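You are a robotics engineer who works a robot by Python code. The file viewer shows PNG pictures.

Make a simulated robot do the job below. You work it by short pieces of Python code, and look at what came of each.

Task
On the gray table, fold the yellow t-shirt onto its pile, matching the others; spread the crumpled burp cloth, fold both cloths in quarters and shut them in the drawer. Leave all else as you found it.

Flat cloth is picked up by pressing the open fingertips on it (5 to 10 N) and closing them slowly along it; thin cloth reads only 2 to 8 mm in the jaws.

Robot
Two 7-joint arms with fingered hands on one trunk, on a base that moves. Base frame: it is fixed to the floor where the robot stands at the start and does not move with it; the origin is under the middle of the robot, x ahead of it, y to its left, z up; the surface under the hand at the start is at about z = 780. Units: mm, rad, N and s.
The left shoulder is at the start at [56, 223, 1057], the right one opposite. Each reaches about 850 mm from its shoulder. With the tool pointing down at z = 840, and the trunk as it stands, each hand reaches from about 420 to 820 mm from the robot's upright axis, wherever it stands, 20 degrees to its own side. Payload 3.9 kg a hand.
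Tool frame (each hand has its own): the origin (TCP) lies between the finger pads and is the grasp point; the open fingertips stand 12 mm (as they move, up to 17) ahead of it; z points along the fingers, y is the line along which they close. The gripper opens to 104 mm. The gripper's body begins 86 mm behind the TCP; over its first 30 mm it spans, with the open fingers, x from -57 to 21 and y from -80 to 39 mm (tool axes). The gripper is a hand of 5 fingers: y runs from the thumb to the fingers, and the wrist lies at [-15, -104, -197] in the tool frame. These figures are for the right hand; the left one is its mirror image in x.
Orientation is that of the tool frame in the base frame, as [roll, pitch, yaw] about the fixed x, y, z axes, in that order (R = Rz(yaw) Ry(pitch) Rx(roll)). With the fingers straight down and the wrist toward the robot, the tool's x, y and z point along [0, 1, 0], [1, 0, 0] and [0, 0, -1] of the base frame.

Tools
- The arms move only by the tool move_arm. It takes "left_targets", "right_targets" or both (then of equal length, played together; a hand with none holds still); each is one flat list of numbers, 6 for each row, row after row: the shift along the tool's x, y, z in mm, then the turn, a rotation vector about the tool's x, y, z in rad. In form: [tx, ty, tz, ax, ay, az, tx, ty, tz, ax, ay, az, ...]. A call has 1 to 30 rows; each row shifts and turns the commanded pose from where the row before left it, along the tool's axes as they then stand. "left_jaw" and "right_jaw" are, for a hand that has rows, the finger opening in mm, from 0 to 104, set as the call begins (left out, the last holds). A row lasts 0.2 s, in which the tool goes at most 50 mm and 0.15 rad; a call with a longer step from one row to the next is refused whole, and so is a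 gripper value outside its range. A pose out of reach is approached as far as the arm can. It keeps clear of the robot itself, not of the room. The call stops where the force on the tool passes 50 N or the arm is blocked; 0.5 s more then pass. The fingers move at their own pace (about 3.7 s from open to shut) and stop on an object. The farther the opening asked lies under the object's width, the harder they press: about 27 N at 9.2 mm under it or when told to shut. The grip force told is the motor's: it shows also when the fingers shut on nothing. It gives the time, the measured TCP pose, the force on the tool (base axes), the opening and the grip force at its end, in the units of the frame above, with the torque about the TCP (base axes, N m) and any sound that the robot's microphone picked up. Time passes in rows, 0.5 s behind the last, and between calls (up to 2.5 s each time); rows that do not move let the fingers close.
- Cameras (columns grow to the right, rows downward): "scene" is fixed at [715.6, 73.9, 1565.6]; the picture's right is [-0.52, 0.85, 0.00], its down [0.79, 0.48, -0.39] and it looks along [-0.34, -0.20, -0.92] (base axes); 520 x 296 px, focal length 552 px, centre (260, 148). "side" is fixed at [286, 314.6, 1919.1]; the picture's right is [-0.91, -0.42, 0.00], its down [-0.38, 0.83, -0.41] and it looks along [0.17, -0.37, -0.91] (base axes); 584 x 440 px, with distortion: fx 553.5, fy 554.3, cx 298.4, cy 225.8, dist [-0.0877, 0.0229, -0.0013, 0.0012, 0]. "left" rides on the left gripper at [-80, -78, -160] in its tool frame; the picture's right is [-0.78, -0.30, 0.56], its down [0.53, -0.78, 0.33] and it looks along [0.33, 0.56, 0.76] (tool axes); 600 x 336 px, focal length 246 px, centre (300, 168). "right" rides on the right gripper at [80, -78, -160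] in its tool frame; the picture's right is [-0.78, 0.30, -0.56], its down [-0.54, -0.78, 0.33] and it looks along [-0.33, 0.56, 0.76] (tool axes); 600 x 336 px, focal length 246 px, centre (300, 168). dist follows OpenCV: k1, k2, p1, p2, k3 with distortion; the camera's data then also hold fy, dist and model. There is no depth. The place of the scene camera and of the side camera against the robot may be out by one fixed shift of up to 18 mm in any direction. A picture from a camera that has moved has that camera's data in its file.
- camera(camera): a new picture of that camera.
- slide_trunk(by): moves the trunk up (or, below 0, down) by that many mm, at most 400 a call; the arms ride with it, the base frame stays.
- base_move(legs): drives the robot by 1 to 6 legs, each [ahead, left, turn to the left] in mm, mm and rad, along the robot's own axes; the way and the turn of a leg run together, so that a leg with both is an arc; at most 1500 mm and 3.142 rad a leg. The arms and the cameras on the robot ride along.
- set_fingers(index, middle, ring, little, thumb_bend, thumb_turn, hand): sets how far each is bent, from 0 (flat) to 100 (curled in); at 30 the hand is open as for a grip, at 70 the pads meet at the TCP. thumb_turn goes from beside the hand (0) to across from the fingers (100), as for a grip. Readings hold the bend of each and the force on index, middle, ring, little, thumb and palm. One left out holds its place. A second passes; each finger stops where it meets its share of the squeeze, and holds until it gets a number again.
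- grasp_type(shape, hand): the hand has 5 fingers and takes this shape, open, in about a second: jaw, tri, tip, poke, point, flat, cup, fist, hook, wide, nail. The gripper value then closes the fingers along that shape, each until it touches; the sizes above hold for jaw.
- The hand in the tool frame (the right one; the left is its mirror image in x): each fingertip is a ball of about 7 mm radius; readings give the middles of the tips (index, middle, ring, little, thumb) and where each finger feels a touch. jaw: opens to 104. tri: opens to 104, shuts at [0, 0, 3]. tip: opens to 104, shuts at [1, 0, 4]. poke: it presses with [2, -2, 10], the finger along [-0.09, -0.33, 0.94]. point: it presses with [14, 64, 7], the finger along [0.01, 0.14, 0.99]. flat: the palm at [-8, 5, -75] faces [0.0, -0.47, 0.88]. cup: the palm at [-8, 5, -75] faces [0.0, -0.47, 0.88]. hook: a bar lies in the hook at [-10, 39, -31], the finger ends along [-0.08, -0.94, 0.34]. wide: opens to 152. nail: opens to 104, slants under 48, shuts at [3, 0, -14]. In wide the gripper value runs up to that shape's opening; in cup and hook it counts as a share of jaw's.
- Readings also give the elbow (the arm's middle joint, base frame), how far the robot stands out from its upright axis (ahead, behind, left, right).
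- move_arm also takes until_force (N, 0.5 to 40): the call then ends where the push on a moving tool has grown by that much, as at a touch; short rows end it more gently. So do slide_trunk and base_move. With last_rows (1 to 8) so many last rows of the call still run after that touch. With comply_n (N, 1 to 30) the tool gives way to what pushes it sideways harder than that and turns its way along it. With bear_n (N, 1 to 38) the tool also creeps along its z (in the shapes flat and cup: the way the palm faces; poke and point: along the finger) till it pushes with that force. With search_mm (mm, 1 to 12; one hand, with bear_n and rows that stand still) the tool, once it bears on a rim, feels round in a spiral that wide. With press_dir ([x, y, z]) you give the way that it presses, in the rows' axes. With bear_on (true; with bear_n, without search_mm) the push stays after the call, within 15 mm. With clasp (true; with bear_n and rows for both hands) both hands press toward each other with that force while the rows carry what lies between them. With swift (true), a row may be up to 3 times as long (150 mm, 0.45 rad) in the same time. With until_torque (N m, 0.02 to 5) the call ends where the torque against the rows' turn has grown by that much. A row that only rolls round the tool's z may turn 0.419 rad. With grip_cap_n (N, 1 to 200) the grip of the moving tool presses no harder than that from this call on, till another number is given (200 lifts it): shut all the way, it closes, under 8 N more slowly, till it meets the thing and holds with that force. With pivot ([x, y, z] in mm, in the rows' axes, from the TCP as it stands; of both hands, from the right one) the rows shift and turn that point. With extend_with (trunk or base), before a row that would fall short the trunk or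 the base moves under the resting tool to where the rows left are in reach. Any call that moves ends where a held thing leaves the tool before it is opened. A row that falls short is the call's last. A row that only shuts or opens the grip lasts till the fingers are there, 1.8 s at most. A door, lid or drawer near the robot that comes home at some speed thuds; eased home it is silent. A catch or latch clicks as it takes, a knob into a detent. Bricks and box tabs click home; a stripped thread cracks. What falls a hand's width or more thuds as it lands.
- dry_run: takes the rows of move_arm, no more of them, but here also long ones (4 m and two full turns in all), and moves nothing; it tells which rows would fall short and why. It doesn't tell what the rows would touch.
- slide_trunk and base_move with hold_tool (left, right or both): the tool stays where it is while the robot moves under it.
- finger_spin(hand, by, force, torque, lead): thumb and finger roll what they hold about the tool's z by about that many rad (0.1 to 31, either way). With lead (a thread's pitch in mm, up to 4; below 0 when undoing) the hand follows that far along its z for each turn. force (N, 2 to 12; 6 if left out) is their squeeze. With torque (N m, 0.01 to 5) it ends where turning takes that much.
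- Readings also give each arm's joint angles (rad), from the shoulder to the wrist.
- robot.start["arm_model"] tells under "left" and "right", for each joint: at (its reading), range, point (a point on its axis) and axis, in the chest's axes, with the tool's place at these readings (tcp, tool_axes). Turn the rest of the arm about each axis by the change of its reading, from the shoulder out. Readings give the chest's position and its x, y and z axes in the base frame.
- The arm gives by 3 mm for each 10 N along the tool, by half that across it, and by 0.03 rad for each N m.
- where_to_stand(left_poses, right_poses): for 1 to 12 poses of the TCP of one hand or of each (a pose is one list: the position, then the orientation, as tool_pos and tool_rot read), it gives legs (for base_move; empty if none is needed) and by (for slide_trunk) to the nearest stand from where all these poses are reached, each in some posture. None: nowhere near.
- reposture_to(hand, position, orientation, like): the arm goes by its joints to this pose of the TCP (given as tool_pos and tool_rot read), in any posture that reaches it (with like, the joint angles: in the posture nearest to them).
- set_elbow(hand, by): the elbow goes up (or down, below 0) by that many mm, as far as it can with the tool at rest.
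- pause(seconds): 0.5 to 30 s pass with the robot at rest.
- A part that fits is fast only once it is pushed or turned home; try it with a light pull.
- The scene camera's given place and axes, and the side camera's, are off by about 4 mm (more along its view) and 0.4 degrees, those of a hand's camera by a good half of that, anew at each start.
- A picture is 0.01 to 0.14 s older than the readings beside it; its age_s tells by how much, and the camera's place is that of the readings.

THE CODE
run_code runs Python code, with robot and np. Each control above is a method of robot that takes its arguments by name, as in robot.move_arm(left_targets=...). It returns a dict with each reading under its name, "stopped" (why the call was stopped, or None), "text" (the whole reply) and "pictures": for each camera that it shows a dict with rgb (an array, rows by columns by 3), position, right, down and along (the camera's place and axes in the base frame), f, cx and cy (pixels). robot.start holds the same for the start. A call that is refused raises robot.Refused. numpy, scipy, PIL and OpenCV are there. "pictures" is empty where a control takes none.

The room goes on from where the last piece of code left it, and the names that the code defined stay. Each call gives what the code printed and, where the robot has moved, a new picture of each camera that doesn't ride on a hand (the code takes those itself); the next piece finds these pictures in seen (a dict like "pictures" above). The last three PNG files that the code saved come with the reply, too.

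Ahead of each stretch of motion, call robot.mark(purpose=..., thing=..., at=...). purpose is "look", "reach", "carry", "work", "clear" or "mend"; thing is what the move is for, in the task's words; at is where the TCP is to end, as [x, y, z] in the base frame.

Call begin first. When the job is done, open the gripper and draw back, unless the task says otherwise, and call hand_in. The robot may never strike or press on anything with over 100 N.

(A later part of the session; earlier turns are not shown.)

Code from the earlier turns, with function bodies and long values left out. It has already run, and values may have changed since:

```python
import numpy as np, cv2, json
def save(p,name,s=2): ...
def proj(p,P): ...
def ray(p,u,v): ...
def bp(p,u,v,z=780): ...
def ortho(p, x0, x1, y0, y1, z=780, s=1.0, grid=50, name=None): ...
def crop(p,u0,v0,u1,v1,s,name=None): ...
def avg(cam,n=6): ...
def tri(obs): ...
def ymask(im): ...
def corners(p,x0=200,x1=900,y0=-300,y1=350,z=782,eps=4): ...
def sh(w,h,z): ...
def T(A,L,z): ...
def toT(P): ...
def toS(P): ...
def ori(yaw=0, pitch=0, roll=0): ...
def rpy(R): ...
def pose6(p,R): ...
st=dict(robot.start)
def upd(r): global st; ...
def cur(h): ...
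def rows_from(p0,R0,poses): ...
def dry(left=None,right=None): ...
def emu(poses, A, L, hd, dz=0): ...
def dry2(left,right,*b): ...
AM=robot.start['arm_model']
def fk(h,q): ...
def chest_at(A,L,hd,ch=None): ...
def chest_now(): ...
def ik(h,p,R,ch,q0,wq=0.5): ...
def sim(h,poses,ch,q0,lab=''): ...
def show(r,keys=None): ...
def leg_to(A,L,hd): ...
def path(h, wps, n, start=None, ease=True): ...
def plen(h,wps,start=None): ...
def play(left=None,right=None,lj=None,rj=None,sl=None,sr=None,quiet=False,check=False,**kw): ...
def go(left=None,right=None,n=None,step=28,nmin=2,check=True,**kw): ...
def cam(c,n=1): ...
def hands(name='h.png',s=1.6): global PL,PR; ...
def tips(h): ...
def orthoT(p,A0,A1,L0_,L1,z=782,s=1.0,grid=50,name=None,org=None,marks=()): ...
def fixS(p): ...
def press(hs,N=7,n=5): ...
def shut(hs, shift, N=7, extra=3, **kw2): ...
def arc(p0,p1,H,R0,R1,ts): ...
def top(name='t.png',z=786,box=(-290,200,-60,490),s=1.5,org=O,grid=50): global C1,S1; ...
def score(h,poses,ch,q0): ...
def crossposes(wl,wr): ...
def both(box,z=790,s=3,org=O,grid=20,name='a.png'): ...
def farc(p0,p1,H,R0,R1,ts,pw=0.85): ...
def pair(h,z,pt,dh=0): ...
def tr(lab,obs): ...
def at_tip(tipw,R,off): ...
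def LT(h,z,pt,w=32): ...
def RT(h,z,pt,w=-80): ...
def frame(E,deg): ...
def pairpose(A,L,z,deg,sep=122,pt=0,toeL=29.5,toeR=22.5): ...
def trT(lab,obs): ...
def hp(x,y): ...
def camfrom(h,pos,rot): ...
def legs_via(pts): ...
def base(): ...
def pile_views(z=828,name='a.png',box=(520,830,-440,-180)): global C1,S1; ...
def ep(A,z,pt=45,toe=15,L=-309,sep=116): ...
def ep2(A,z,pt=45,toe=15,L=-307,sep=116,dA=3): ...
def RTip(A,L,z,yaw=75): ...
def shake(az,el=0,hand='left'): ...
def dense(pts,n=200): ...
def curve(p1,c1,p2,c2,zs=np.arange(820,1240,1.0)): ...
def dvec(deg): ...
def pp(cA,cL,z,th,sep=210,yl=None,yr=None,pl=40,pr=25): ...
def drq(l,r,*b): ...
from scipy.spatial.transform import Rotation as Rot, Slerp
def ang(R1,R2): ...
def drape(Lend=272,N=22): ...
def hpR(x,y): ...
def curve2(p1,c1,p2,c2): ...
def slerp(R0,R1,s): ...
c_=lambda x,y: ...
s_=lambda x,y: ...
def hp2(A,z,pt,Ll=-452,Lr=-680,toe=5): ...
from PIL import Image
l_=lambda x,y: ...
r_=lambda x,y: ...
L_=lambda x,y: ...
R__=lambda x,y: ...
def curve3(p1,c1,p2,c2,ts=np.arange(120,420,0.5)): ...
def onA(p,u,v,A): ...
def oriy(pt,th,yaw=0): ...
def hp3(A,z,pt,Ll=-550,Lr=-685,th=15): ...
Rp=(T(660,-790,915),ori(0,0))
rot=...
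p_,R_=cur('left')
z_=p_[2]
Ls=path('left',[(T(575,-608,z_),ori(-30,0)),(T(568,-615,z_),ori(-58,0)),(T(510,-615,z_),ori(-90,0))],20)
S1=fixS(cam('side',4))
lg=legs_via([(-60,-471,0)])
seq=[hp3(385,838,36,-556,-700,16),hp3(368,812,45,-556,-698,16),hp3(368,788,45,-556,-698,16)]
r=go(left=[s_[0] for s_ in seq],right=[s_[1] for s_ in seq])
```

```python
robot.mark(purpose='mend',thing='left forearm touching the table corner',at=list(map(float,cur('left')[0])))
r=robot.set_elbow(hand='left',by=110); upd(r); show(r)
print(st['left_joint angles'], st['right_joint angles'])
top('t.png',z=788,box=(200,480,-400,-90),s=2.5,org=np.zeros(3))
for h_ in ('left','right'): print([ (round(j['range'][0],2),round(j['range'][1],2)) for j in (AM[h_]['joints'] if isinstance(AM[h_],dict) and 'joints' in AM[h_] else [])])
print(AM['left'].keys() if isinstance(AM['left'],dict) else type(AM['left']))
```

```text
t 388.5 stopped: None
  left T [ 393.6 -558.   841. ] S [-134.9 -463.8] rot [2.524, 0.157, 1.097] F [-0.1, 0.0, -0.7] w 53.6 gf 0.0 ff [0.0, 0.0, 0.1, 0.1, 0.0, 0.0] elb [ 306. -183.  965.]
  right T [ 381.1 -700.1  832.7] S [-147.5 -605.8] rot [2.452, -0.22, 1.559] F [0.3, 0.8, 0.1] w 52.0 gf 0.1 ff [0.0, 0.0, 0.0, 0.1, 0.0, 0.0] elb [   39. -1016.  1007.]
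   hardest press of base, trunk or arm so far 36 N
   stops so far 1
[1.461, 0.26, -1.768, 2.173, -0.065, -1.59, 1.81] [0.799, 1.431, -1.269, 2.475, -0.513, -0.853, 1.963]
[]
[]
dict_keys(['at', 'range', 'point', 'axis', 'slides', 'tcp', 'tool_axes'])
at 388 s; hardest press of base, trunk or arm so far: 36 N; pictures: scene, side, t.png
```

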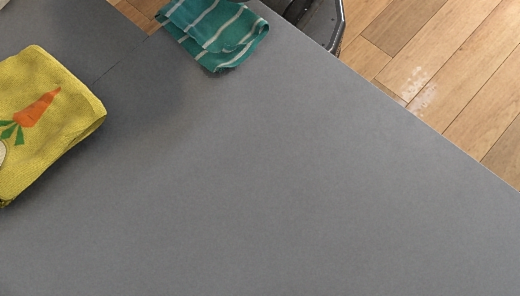

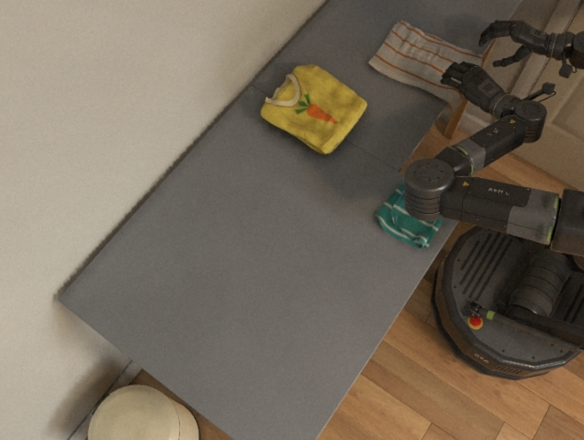

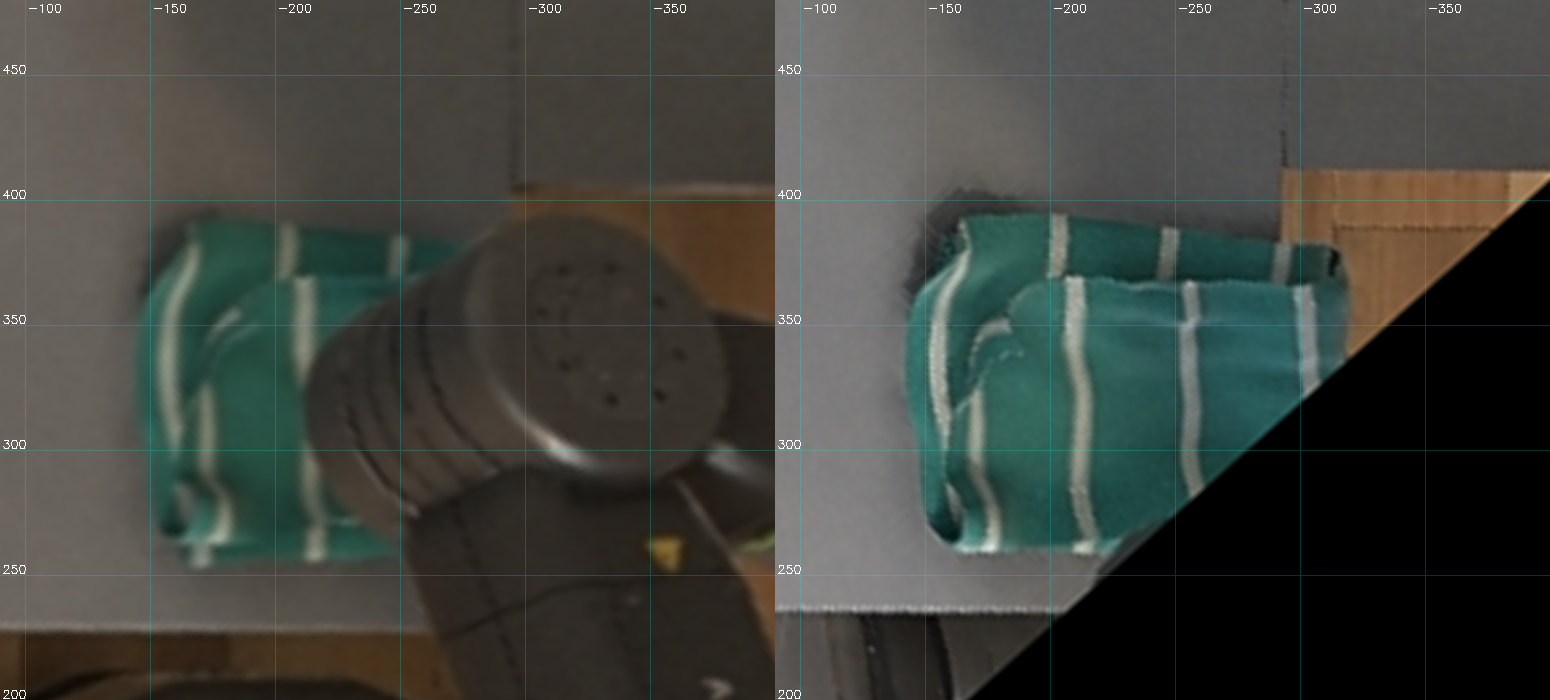

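```python
print(np.round(AM['left']['range'],2)); print(np.round(AM['right']['range'],2))
np.set_printoptions(precision=2,suppress=True)
def simboth(seq,ch=None,sub=3):
    ch=ch or chest_now()
    for k,h_ in enumerate(('left','right')):
        q_=np.array(st[h_+'_joint angles']); prev=cur(h_)
        for s_ in seq:
            for j in range(1,sub+1):
                f_=j/sub; p_=prev[0]+(s_[k][0]-prev[0])*f_; R_=slerp(prev[1],s_[k][1],f_)
                q_,e_,a_,pts_=ik(h_,p_,R_,ch,q_)
            prev=s_[k]
            print(h_[0],np.round(toT(p_)),'q',np.round(q_,2),'err %.0f %.2f'%(e_,a_),'elb',np.round(toT(pts_[3])),'wr',np.round(toT(pts_[5])))
seq=[hp3(368,812,45,-556,-698,16),hp3(368,788,45,-556,-698,16),hp3(388,775,45,-556,-698,16),hp3(410,775,45,-556,-698,16),hp3(390,788,45,-556,-698,16),hp3(385,870,10,-556,-698,16),hp3(568,805,-30,-556,-698,16)]
simboth(seq)
```

```text
[[-1.1  3. ]
 [-0.4  2.6]
 [-2.6  2.6]
 [ 0.   2.5]
 [-2.9  2.9]
 [-2.   2. ]
 [-3.   3. ]]
[[-1.1  3. ]
 [-0.4  2.6]
 [-2.6  2.6]
 [ 0.   2.5]
 [-2.9  2.9]
 [-2.   2. ]
 [-3.   3. ]]
l [ 368. -556.  812.] q [ 1.32  0.16 -1.94  2.11 -0.42 -1.83  1.93] err 0 0.00 elb [ 291. -217.  919.] wr [ 163. -487.  869.]
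l [ 368. -556.  788.] q [ 1.28  0.16 -1.98  2.06 -0.46 -1.8   1.97] err 0 0.00 elb [ 286. -217.  908.] wr [ 163. -487.  845.]
l [ 388. -556.  775.] q [ 1.29  0.17 -1.98  1.99 -0.45 -1.73  2.01] err 0 0.00 elb [ 286. -212.  909.] wr [ 183. -487.  832.]
l [ 410. -556.  775.] q [ 1.31  0.19 -1.96  1.95 -0.43 -1.66  2.02] err 0 0.00 elb [ 288. -208.  916.] wr [ 205. -487.  832.]
l [ 390. -556.  788.] q [ 1.31  0.18 -1.96  2.02 -0.43 -1.73  1.99] err 0 0.00 elb [ 289. -211.  915.] wr [ 185. -487.  845.]
l [ 385. -556.  870.] q [ 1.46  0.23 -1.4   2.1   0.52 -1.69  1.75] err 0 0.00 elb [ 307. -196.  971.] wr [ 250. -487. 1035.]
l [ 568. -556.  805.] q [ 1.58 -0.19 -1.17  0.44  1.23 -1.37  0.75] err 0 0.00 elb [ 310. -331. 1015.] wr [ 570. -487. 1018.]
r [ 368. -698.  812.] q [ 0.67  1.39 -1.33  2.42 -0.88 -0.93  2.13] err 0 0.00 elb [   36. -1015.   988.] wr [ 163. -767.  869.]
r [ 368. -698.  788.] q [ 0.64  1.35 -1.35  2.36 -0.96 -0.94  2.17] err 0 0.00 elb [   40. -1011.   975.] wr [ 163. -767.  845.]
r [ 388. -698.  775.] q [ 0.66  1.29 -1.34  2.28 -0.95 -0.9   2.18] err 0 0.00 elb [   50. -1006.   962.] wr [ 183. -767.  832.]
r [ 410. -698.  775.] q [ 0.7   1.26 -1.32  2.23 -0.9  -0.86  2.16] err 0 0.00 elb [   59. -1002.   955.] wr [ 205. -767.  832.]
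r [ 390. -698.  788.] q [ 0.68  1.31 -1.33  2.31 -0.9  -0.89  2.15] err 0 0.00 elb [   49. -1008.   968.] wr [ 185. -767.  845.]
r [ 385. -698.  870.] q [ 1.27  1.36 -1.16  2.4   0.84 -1.    1.27] err 0 0.00 elb [   74. -1013.  1024.] wr [ 250. -767. 1034.]
r [ 568. -698.  805.] q [ 1.53  0.54 -1.25  0.93  1.47 -1.43  0.49] err 0 0.00 elb [ 279. -850. 1003.] wr [ 570. -767. 1018.]
at 388 s; hardest press of base, trunk or arm so far: 36 N; pictures: none, as the robot has not moved
```

```python
orthoT(S1,-200,700,-1500,-800,z=0,s=1.2,grid=100,name='a.png'); crop(S1,440,0,584,230,4,'b.png')
print(st['stands out'])
PL=cam('left',5); PR=cam('right',5)
L_=lambda x,y:(PL,x/1.6,y/1.6); R__=lambda x,y:(PR,x/1.6,(y-537.6)/1.6)
trT('closed corner',[L_(555,484),R__(125,889)]); trT('s1',[L_(609,437),R__(205,900)]); trT('s2',[L_(676,372),R__(298,918)]); trT('s3',[L_(742,314),R__(386,936)])
trT('far closed corner',[L_(440,275),R__(315,725)])
```

```text
[500.0, 420.0, 360.0, 610.0]
closed corner [ 378.7 -548.1  753. ] [[0.3, 1.0], [0.9, -0.8]]
s1 [ 377.7 -585.5  764.3] [[-0.2, -0.5], [-0.4, 0.3]]
s2 [ 377.5 -631.   777. ] [[0.4, 0.9], [0.7, -0.8]]
s3 [ 380.7 -674.4  784.1] [[0.3, 0.6], [0.4, -0.6]]
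far closed corner [ 597.  -533.7  809.6] [[1.6, 3.0], [1.7, -3.1]]
at 388 s; hardest press of base, trunk or arm so far: 36 N; pictures: a.png, b.png
```

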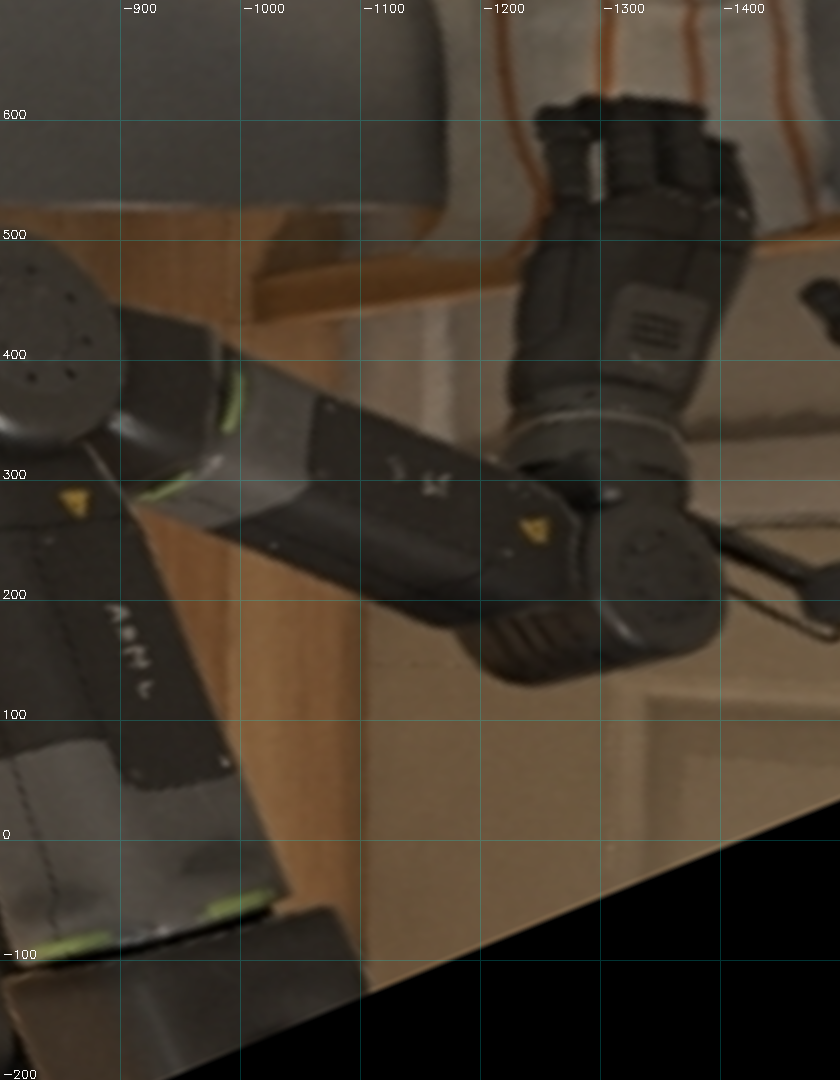

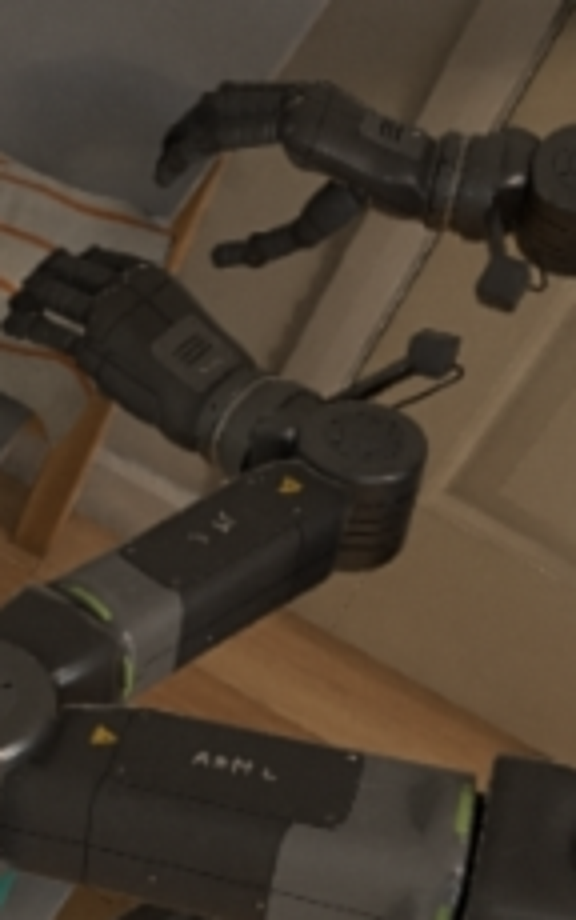

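```python
robot.mark(purpose='reach',thing='near end of the half-folded striped burp cloth',at=list(map(float,T(370,-572,786))))
r=robot.set_elbow(hand='right',by=-70); upd(r)
print(toT(st['right_elbow']),st['stands out'],st['right_joint angles'])
seq=[hp3(372,815,43,-570,-703,16)]
r=go(left=[s_[0] for s_ in seq],right=[s_[1] for s_ in seq],lj=62)
print(st['stands out'],st['left_joint angles'])
if toT(st['left_elbow'])[2]>900:
    seq=[hp3(370,786,43,-572,-703,16)]
    r=go(left=[s_[0] for s_ in seq],right=[s_[1] for s_ in seq],n=4)
hands('h.png')
print([toT(t) for t in tips('left')]); print([toT(t) for t in tips('right')])
```

```text
[   -5.53 -1001.78   941.  ] [500.0, 420.0, 360.0, 610.0] [-0.014, 1.241, -0.353, 2.475, -0.332, -0.74, 1.614]
t 392.1 stopped: None
  left T [ 371.6 -569.9  815.2] S [-156.9 -475.7] rot [2.371, 0.207, 1.196] F [0.1, -0.3, -0.2] w 60.1 gf 0.0 ff [0.0, 0.0, 0.1, 0.1, 0.0, 0.1] elb [ 293. -226.  917.]
  right T [ 372.  -703.4  816. ] S [-156.5 -609.1] rot [2.374, -0.197, 1.576] F [0.0, 0.8, 0.0] w 52.0 gf 0.1 ff [0.0, 0.1, 0.0, 0.0, 0.0, 0.0] elb [ -34. -993.  920.]
   left joints allow a turn about the tool's z of [2.967, -1.047]
   right joints allow a turn about the tool's z of [0.349, -4.712]
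   hardest press of base, trunk or arm so far 36 N
   stops so far 1
[480.0, 420.0, 320.0, 600.0] [1.318, 0.127, -1.887, 2.091, -0.363, -1.813, 1.913]
t 393.4 stopped: None
  left T [ 370.7 -571.5  786.1] S [-157.9 -477.3] rot [2.367, 0.198, 1.194] F [-0.1, 0.1, -0.4] w 60.1 gf 0.0 ff [0.1, 0.1, 0.0, 0.0, 0.0, 0.0] elb [ 269. -218.  874.]
  right T [ 370.  -702.6  785.2] S [-158.5 -608.4] rot [2.368, -0.204, 1.586] F [-0.2, 0.5, 0.2] w 52.0 gf 0.1 ff [0.0, 0.1, 0.1, 0.0, 0.1, 0.0] elb [ -50. -978.  896.]
   left joints allow a turn about the tool's z of [2.793, -1.047]
   right joints allow a turn about the tool's z of [1.92, -4.712]
   hardest press of base, trunk or arm so far 36 N
   stops so far 1
[array([ 399.78, -577.94,  810.58]), array([ 403.64, -562.29,  806.98]), array([ 404.24, -544.4 ,  807.58]), array([ 399.83, -526.62,  814.07]), array([ 345.26, -571.93,  758.22])]
[array([ 396.04, -696.17,  807.01]), array([ 400.26, -712.5 ,  803.01]), array([ 400.27, -729.21,  802.76]), array([ 396.18, -746.67,  809.52]), array([ 346.32, -702.16,  758.88])]
at 393 s; hardest press of base, trunk or arm so far: 36 N; pictures: scene, side, h.png
```

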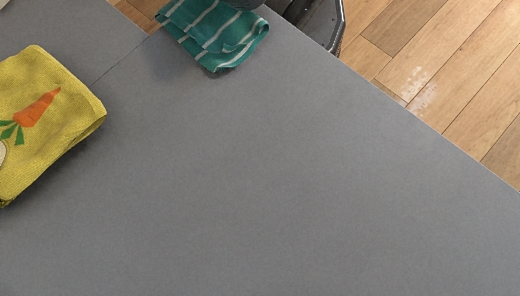

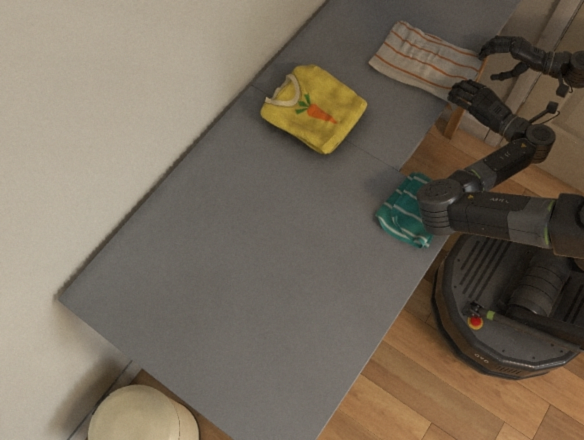

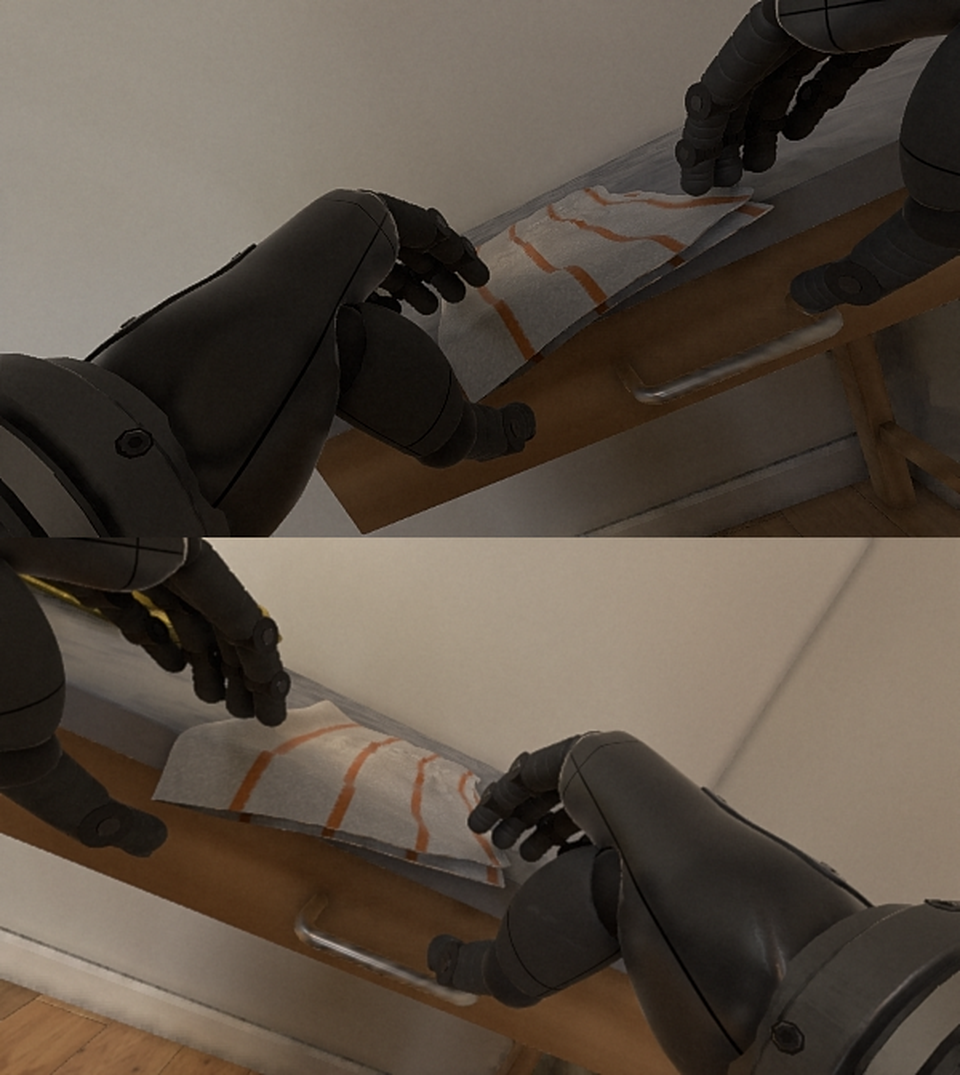

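```python
print(st['left_joint angles'],st['right_joint angles'])
ch=chest_now(); print(ch[0],toT(ch[0]))
q0=np.array(st['left_joint angles'])
def swivels(h_,p_,R_,ch,q0,lab=''):
    out=[]
    for d3 in (-0.5,-0.25,0,0.25,0.5):
        q_=q0.copy(); q_[2]+=d3; q_[0]+=d3*0.7
        q_,e_,a_,pts_=ik(h_,p_,R_,ch,q_)
        print(lab,np.round(q_,2),'err %.0f'%e_,'elb',np.round(toT(pts_[3])))
swivels('left',*cur('left'),ch,q0,'now')
ch2=(ch[0]+np.array([0,0,100.]),ch[1])
swivels('left',*cur('left'),ch2,q0,'up100')
swivels('left',T(410,-572,773),oriy(43,-16),ch,q0,'in')
```

```text
[1.164, 0.155, -1.841, 2.028, -0.504, -1.737, 1.836] [-0.23, 1.065, -0.291, 2.361, -0.728, -0.576, 1.737]
[-128.3 -457.4 1060.4] [ -42.8  -473.12 1060.4 ]
now [ 1.2   0.15 -1.87  2.02 -0.47 -1.75  1.88] err 0 elb [ 273. -221.  885.]
now [ 1.18  0.15 -1.85  2.02 -0.49 -1.74  1.86] err 0 elb [ 270. -219.  879.]
now [ 1.16  0.16 -1.84  2.02 -0.5  -1.73  1.84] err 0 elb [ 267. -218.  875.]
now [ 1.15  0.16 -1.83  2.02 -0.51 -1.72  1.83] err 0 elb [ 265. -217.  872.]
now [ 1.14  0.16 -1.82  2.02 -0.52 -1.72  1.82] err 0 elb [ 263. -216.  870.]
up100 [ 1.07  0.12 -2.    1.76 -0.6  -1.64  2.07] err 0 elb [ 248. -228.  948.]
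up100 [ 1.05  0.13 -1.98  1.76 -0.63 -1.62  2.05] err 0 elb [ 243. -225.  942.]
up100 [ 1.03  0.14 -1.96  1.76 -0.64 -1.61  2.03] err 0 elb [ 240. -223.  939.]
up100 [ 1.02  0.14 -1.95  1.76 -0.65 -1.6   2.02] err 0 elb [ 238. -222.  937.]
up100 [ 1.01  0.15 -1.94  1.76 -0.66 -1.6   2.01] err 0 elb [ 236. -220.  935.]
in [ 1.23  0.17 -1.86  1.92 -0.44 -1.62  1.93] err 0 elb [ 278. -214.  893.]
in [ 1.21  0.18 -1.83  1.92 -0.45 -1.61  1.91] err 0 elb [ 274. -212.  887.]
in [ 1.19  0.18 -1.82  1.92 -0.47 -1.6   1.89] err 0 elb [ 271. -210.  882.]
in [ 1.17  0.18 -1.8   1.92 -0.48 -1.59  1.88] err 0 elb [ 268. -209.  879.]
in [ 1.16  0.19 -1.79  1.92 -0.49 -1.58  1.86] err 0 elb [ 266. -208.  875.]
at 393 s; hardest press of base, trunk or arm so far: 36 N; pictures: none, as the robot has not moved
```

```python
robot.mark(purpose='mend',thing='keep the left elbow clear of the table',at=list(map(float,cur('left')[0])))
r=robot.slide_trunk(by=100,hold_tool='both'); upd(r); show(r)
print(st['left_joint angles'],st['right_joint angles'],st['stands out'],toT(np.array(st['chest position'])),st['chest axes'])
PL=cam('left',5); PR=cam('right',5)
crop(PL,270,100,510,270,5,'a.png'); crop(PR,80,100,340,250,5,'b.png')
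```

```text
t 395.7 stopped: None
  left T [ 369.5 -572.   785.3] S [-159.  -477.8] rot [2.367, 0.2, 1.192] F [-0.1, 0.1, -0.5] w 60.1 gf 0.2 ff [0.1, 0.0, 0.0, 0.1, 0.0, 0.1] elb [ 220. -225.  958.]
  right T [ 369.5 -702.5  785.2] S [-159.  -608.3] rot [2.37, -0.212, 1.586] F [0.3, 0.8, -0.5] w 52.0 gf 0.1 ff [0.0, 0.1, 0.1, 0.0, 0.0, 0.0] elb [ -98. -903.  917.]
   hardest press of base, trunk or arm so far 36 N
   stops so far 1
[0.969, 0.131, -1.974, 1.677, -0.592, -1.541, 2.096] [-0.271, 0.71, -0.311, 1.974, -1.082, -0.262, 1.861] [480.0, 380.0, 310.0, 510.0] [ -76.59 -472.98 1163.9 ] [[0.982, -0.1831, -0.0471], [0.1834, 0.983, 0.0015], [0.0461, -0.0101, 0.9989]]
at 396 s; hardest press of base, trunk or arm so far: 36 N; pictures: scene, side, a.png, b.png
```

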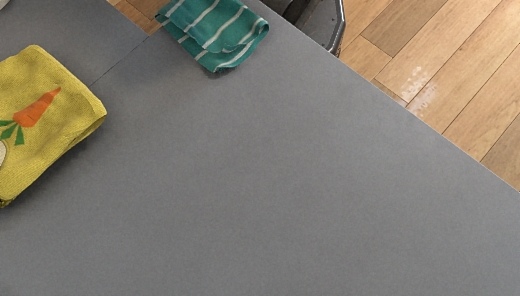

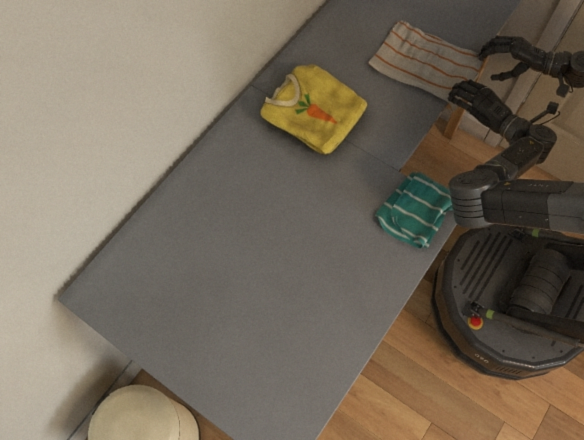

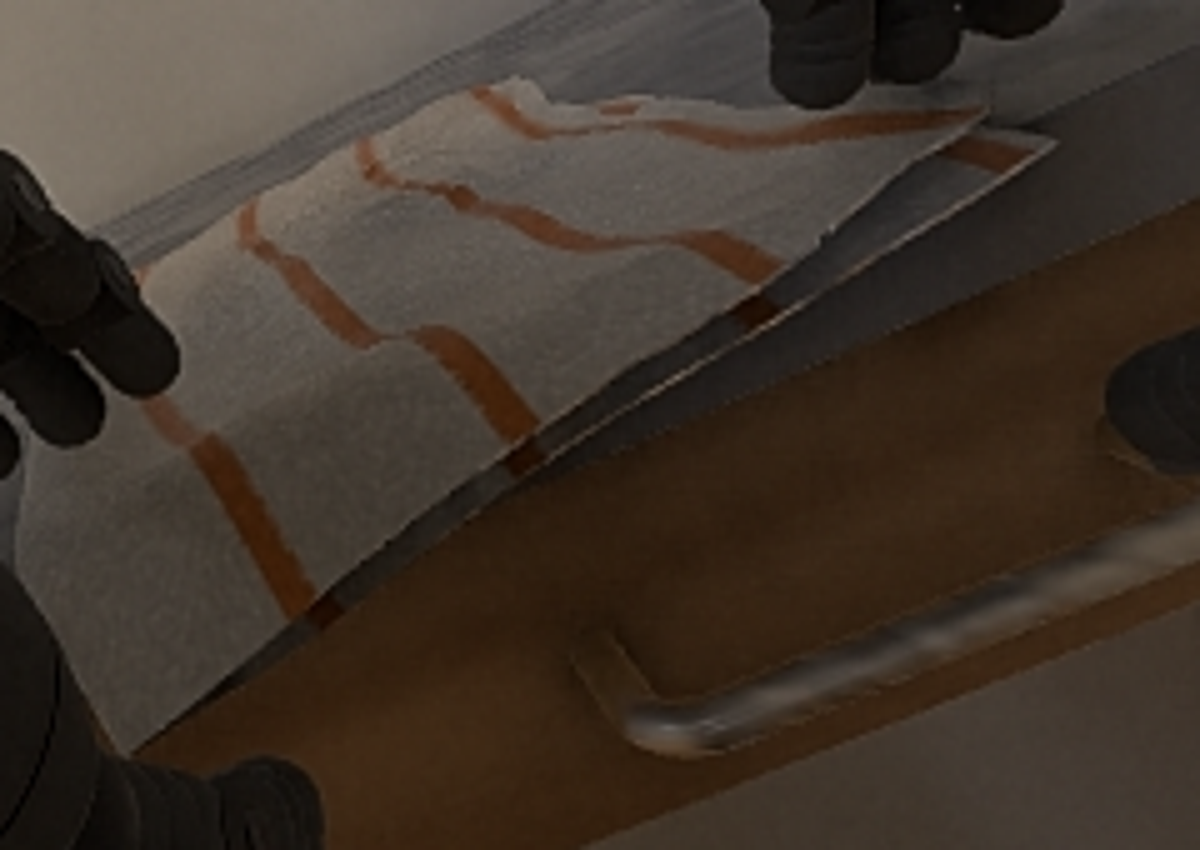

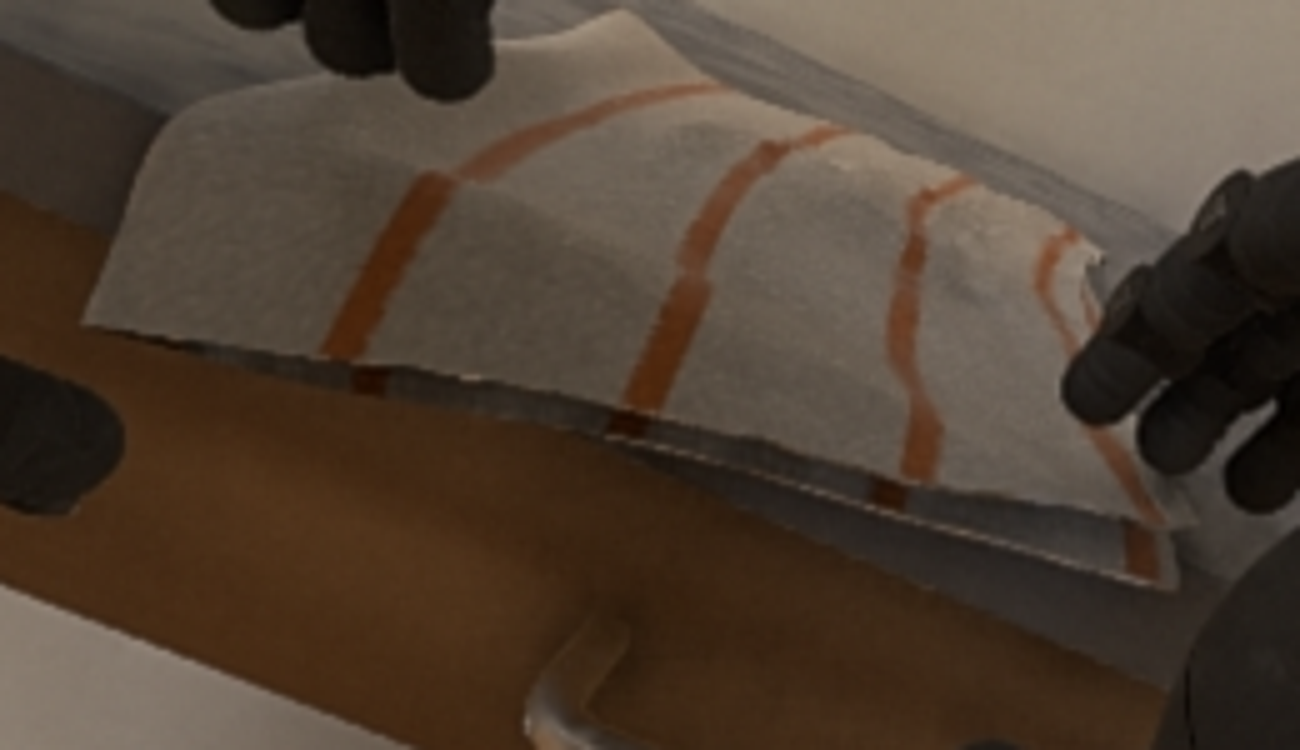

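```python
l_=lambda x,y:(PL,270+x/5,100+y/5); r_=lambda x,y:(PR,80+x/5,100+y/5)
trT('closed',[l_(132,752),r_(83,323)])
trT('s1 top',[l_(298,612),r_(341,357)]); trT('s1 bot',[l_(333,620),r_(370,395)])
trT('s2 top',[l_(527,436),r_(640,411)]); trT('s2 bot',[l_(530,468),r_(626,440)])
trT('s3 top',[l_(772,273),r_(917,482)]); trT('s3 bot',[l_(765,320),r_(885,505)])
trT('s4 top',[l_(975,118),r_(1152,527)]); trT('s4 bot',[l_(1018,163),r_(1142,582)])
trT('corner top',[l_(990,108),r_(1197,525)]); trT('corner bot',[l_(1057,142),r_(1177,588)])
```

```text
closed [ 372.2 -551.8  756.4] [[0.1, 0.1], [0.1, -0.1]]
s1 top [ 376.2 -586.5  765.7] [[-0.0, -0.2], [-0.1, 0.1]]
s1 bot [ 379.9 -590.7  759.7] [[0.0, -0.0], [-0.0, 0.0]]
s2 top [ 375.7 -631.2  777.5] [[-0.0, -0.1], [-0.0, 0.1]]
s2 bot [ 379.2 -630.2  770.6] [[0.1, 0.1], [0.1, -0.1]]
s3 top [ 377.2 -674.9  784.8] [[0.1, 0.1], [0.0, -0.1]]
s3 bot [ 378.4 -671.8  778.1] [[-0.2, -0.3], [-0.1, 0.3]]
s4 top [ 384.7 -713.6  791.2] [[0.1, 0.1], [0.0, -0.1]]
s4 bot [ 381.4 -715.7  782.9] [[0.1, 0.1], [0.0, -0.1]]
corner top [ 399.  -724.   788.2] [[-0.8, -1.5], [-0.6, 1.4]]
corner bot [ 380.5 -721.2  784.2] [[-0.3, -0.5], [-0.2, 0.5]]
at 396 s; hardest press of base, trunk or arm so far: 36 N; pictures: none, as the robot has not moved
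```

```python
Rl=oriy(43,-16); Rr=oriy(43,16)
r=go(left=[(T(386,-573,772),Rl),(T(411,-573,772),Rl)],right=[(T(390,-700,780),Rr),(T(412,-700,779),Rr)],n=5)
print([toT(t) for t in tips('left')]); print([toT(t) for t in tips('right')])
if toT(st['left_elbow'])[2]>915:
    Ls=path('left',[(T(388,-573,790),Rl)],8,ease=False); Rs=path('right',[(T(394.5,-700,792.5),Rr)],7,ease=False)
    r=play(left=Ls+[Ls[-1]]*4,right=Rs+[Rs[-1]]*5,lj=0,rj=0)
hands('h.png')
print(st['left_bend'],st['right_bend'])
```

```text
t 397.8 stopped: None
  left T [ 411.9 -572.7  772.6] S [-116.7 -478.5] rot [2.371, 0.204, 1.195] F [-0.3, -0.2, -0.7] w 60.1 gf 0.1 ff [0.0, 0.0, 0.1, 0.0, 0.0, 0.1] elb [ 222. -226.  961.]
  right T [ 412.9 -700.5  779.3] S [-115.7 -606.2] rot [2.372, -0.201, 1.576] F [0.1, 0.7, 0.2] w 52.0 gf 0.0 ff [0.0, 0.2, 0.1, 0.1, 0.0, 0.1] elb [ -56. -900.  907.]
   left joints allow a turn about the tool's z of [5.934, -1.745]
   right joints allow a turn about the tool's z of [2.443, -4.538]
   hardest press of base, trunk or arm so far 36 N
   stops so far 1
[array([ 441.12, -579.02,  796.96]), array([ 444.95, -563.38,  793.26]), array([ 445.55, -545.5 ,  793.77]), array([ 441.17, -527.68,  800.19]), array([ 386.33, -573.29,  744.85])]
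[array([ 439.  , -694.19,  801.  ]), array([ 443.05, -710.57,  797.05]), array([ 442.91, -727.29,  796.86]), array([ 438.68, -744.68,  803.69]), array([ 389.07, -699.9 ,  753.06])]
t 400.7 stopped: None
  left T [ 387.9 -573.1  790.5] S [-140.6 -478.8] rot [2.371, 0.204, 1.195] F [-1.1, -0.3, 1.2] w 0.0 gf 27.3 ff [0.0, 0.0, 0.1, 0.0, 0.0, 0.0] elb [ 223. -223.  964.]
  right T [ 394.5 -699.9  794.3] S [-134.1 -605.7] rot [2.37, -0.201, 1.585] F [0.0, 0.6, 3.8] w 0.0 gf 6.7 ff [0.1, 0.0, 0.0, 0.0, 0.0, 0.1] elb [ -67. -913.  920.]
   left_mean force [-0.45, -0.06, 0.26]
   right_mean force [0.24, 0.52, 2.46]
   left joints allow a turn about the tool's z of [3.491, -1.571]
   right joints allow a turn about the tool's z of [2.443, -4.538]
   hardest press of base, trunk or arm so far 36 N
   stops so far 1
[67.0, 70.0, 72.0, 72.0, 70.0, 100.0] [68.0, 70.0, 72.0, 72.0, 70.0, 100.0]
at 401 s; hardest press of base, trunk or arm so far: 36 N; pictures: scene, side, h.png
```

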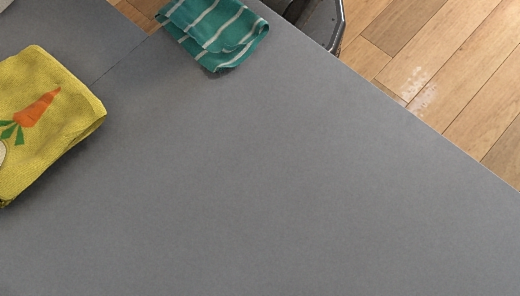

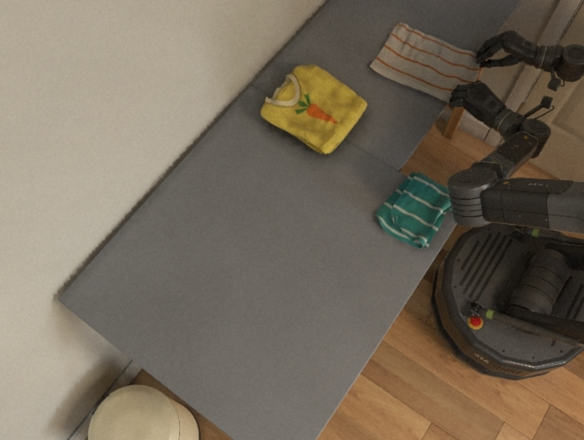

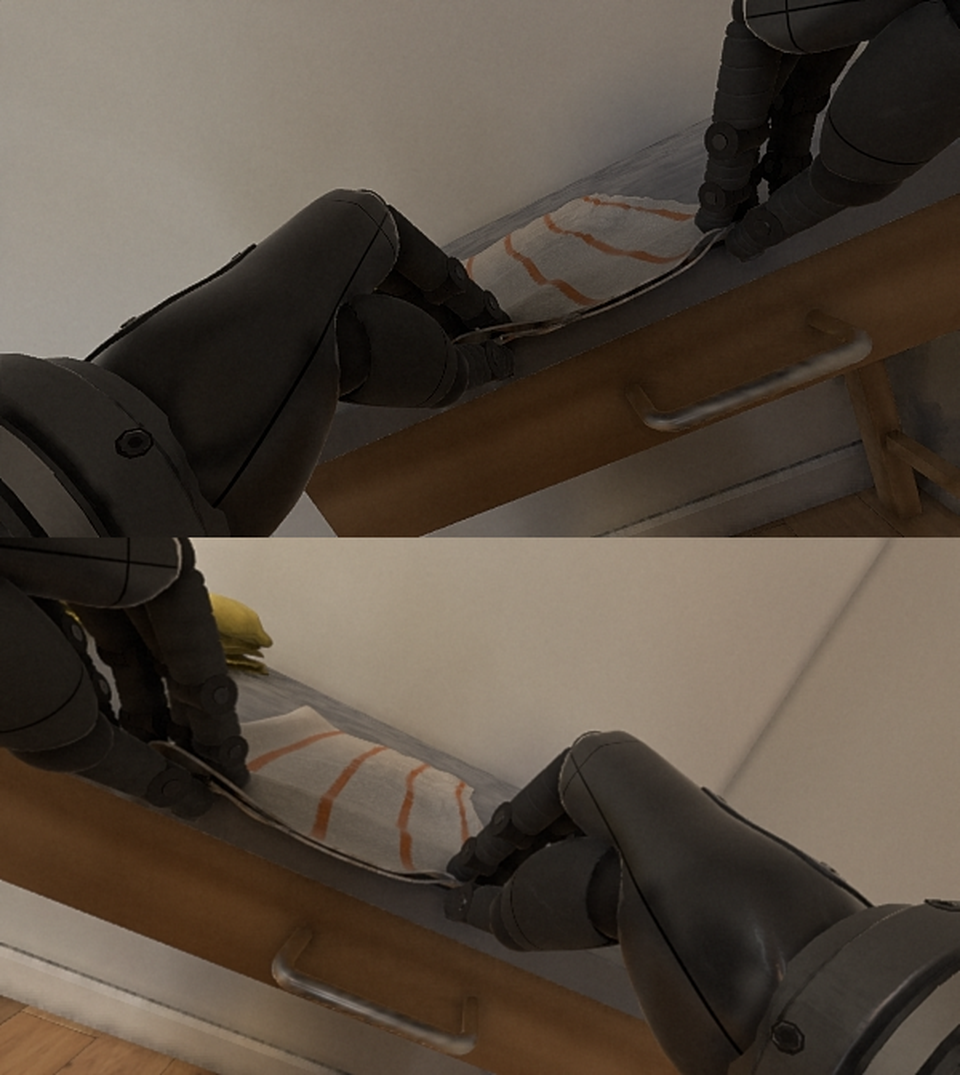

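```python
def hp4(A,z,pt,Ll=-573,Lr=-700,dA=0): return (T(A-4+dA,Ll,z),oriy(pt,-16)),(T(A+4+dA,Lr,z),oriy(pt,16))
seq=[hp4(384,820,30),hp4(355,855,8),hp4(318,882,-10)]
seq2=[hp4(400,884,-16),hp4(460,845,-26),hp4(492,806,-31),hp4(530,806,-14)]
print(drq([s_[0] for s_ in seq+seq2],[s_[1] for s_ in seq+seq2]))
simboth(seq+seq2)
```

```text
() every row is in reach
l [ 380. -573.  820.] q [ 1.06  0.18 -1.81  1.82 -0.26 -1.46  1.96] err 0 0.00 elb [ 235. -209.  987.] wr [ 197. -504.  928.]
l [ 351. -573.  855.] q [ 1.14  0.21 -1.58  1.94  0.28 -1.5   1.8 ] err 0 0.00 elb [ 250. -203. 1014.] wr [ 222. -504. 1024.]
l [ 314. -573.  882.] q [ 1.17  0.19 -1.41  1.95  0.68 -1.59  1.73] err 0 0.00 elb [ 256. -207. 1025.] wr [ 243. -504. 1083.]
l [ 396. -573.  884.] q [ 1.23  0.16 -1.32  1.6   0.87 -1.44  1.47] err 0 0.00 elb [ 265. -216. 1044.] wr [ 347. -504. 1091.]
l [ 456. -573.  845.] q [ 1.24  0.04 -1.28  1.12  1.05 -1.34  1.16] err 0 0.00 elb [ 268. -257. 1046.] wr [ 443. -504. 1057.]
l [ 488. -573.  806.] q [ 1.24 -0.12 -1.25  0.68  1.14 -1.26  0.9 ] err 0 0.00 elb [ 264. -310. 1051.] wr [ 494. -504. 1019.]
l [ 526. -573.  806.] q [ 1.22 -0.04 -1.34  0.87  0.92 -1.06  1.06] err 0 0.00 elb [ 264. -283. 1042.] wr [ 470. -504. 1011.]
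r [ 388. -700.  820.] q [ 0.14  1.06 -0.7   2.11 -0.32 -0.59  1.56] err 0 0.00 elb [  -8. -975.  991.] wr [ 205. -769.  928.]
r [ 359. -700.  855.] q [ 0.54  1.21 -0.88  2.24  0.51 -0.87  1.23] err 0 0.00 elb [  33. -997. 1054.] wr [ 230. -769. 1024.]
r [ 322. -700.  882.] q [ 0.75  1.21 -0.88  2.24  1.01 -1.16  1.08] err 0 0.00 elb [  53. -997. 1071.] wr [ 251. -769. 1083.]
r [ 404. -700.  884.] q [ 0.93  0.97 -0.9   1.87  1.15 -1.31  0.87] err 0 0.00 elb [ 122. -957. 1045.] wr [ 355. -769. 1091.]
r [ 464. -700.  845.] q [ 1.04  0.73 -0.96  1.4   1.21 -1.39  0.66] err 0 0.00 elb [ 180. -902. 1032.] wr [ 451. -769. 1057.]
r [ 496. -700.  806.] q [ 1.09  0.57 -1.    1.05  1.23 -1.38  0.5 ] err 0 0.00 elb [ 212. -858. 1028.] wr [ 502. -769. 1019.]
r [ 534. -700.  806.] q [ 1.02  0.63 -0.97  1.19  1.1  -1.11  0.53] err 0 0.00 elb [ 194. -875. 1017.] wr [ 478. -769. 1011.]
at 401 s; hardest press of base, trunk or arm so far: 36 N; pictures: scene, side
```

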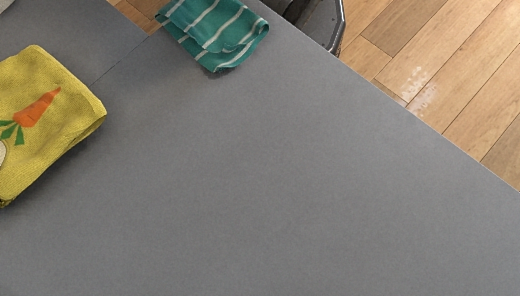

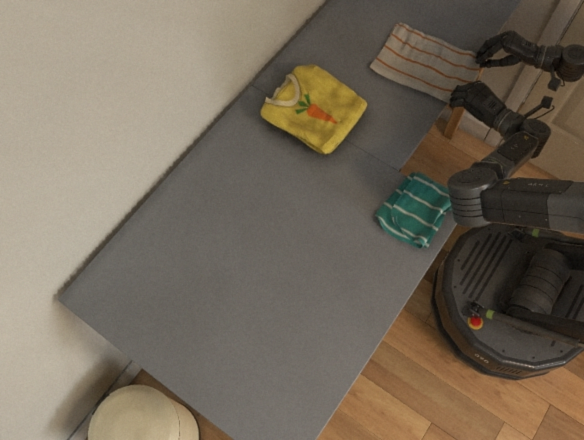

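```python
def hp5(Al,Ar,z,pt,Ll,Lr): return (T(Al,Ll,z),oriy(pt,-16)),(T(Ar,Lr,z),oriy(pt,16))
seq=[hp5(382,386,820,30,-571,-698),hp5(357,353,855,8,-566,-693),hp5(325,315,882,-10,-562,-689)]
robot.mark(purpose='work',thing='fold the striped burp cloth in quarters',at=list(map(float,T(490,-560,806))))
r=go(left=[s_[0] for s_ in seq],right=[s_[1] for s_ in seq],n=12)
print(st['stands out'])
hands('h.png')
a1_=np.array(orthoT(PL,360,620,-780,-480,z=785,s=2.5,grid=50)); a2_=np.array(orthoT(PR,360,620,-780,-480,z=785,s=2.5,grid=50))
Image.fromarray(np.hstack([a1_,a2_])).save('c.png')
```

```text
t 404.0 stopped: None
  left T [ 326.  -562.4  881.8] S [-202.5 -468.1] rot [-2.955, 0.269, 1.44] F [0.4, -0.3, -0.5] w 0.0 gf 26.8 ff [0.0, 0.0, 0.1, 0.1, 0.0, 0.0] elb [ 261. -194. 1033.]
  right T [ 315.  -688.3  879.9] S [-213.5 -594.1] rot [-2.964, -0.273, 1.341] F [0.6, 0.5, -0.4] w 0.0 gf 27.1 ff [0.0, 0.0, 0.1, 0.0, 0.1, 0.0] elb [  56. -992. 1062.]
   left joints allow a turn about the tool's z of [4.189, -1.571]
   right joints allow a turn about the tool's z of [1.92, -3.84]
   hardest press of base, trunk or arm so far 36 N
   stops so far 1
[440.0, 380.0, 340.0, 600.0]
at 404 s; hardest press of base, trunk or arm so far: 36 N; pictures: scene, side, h.png, c.png
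```

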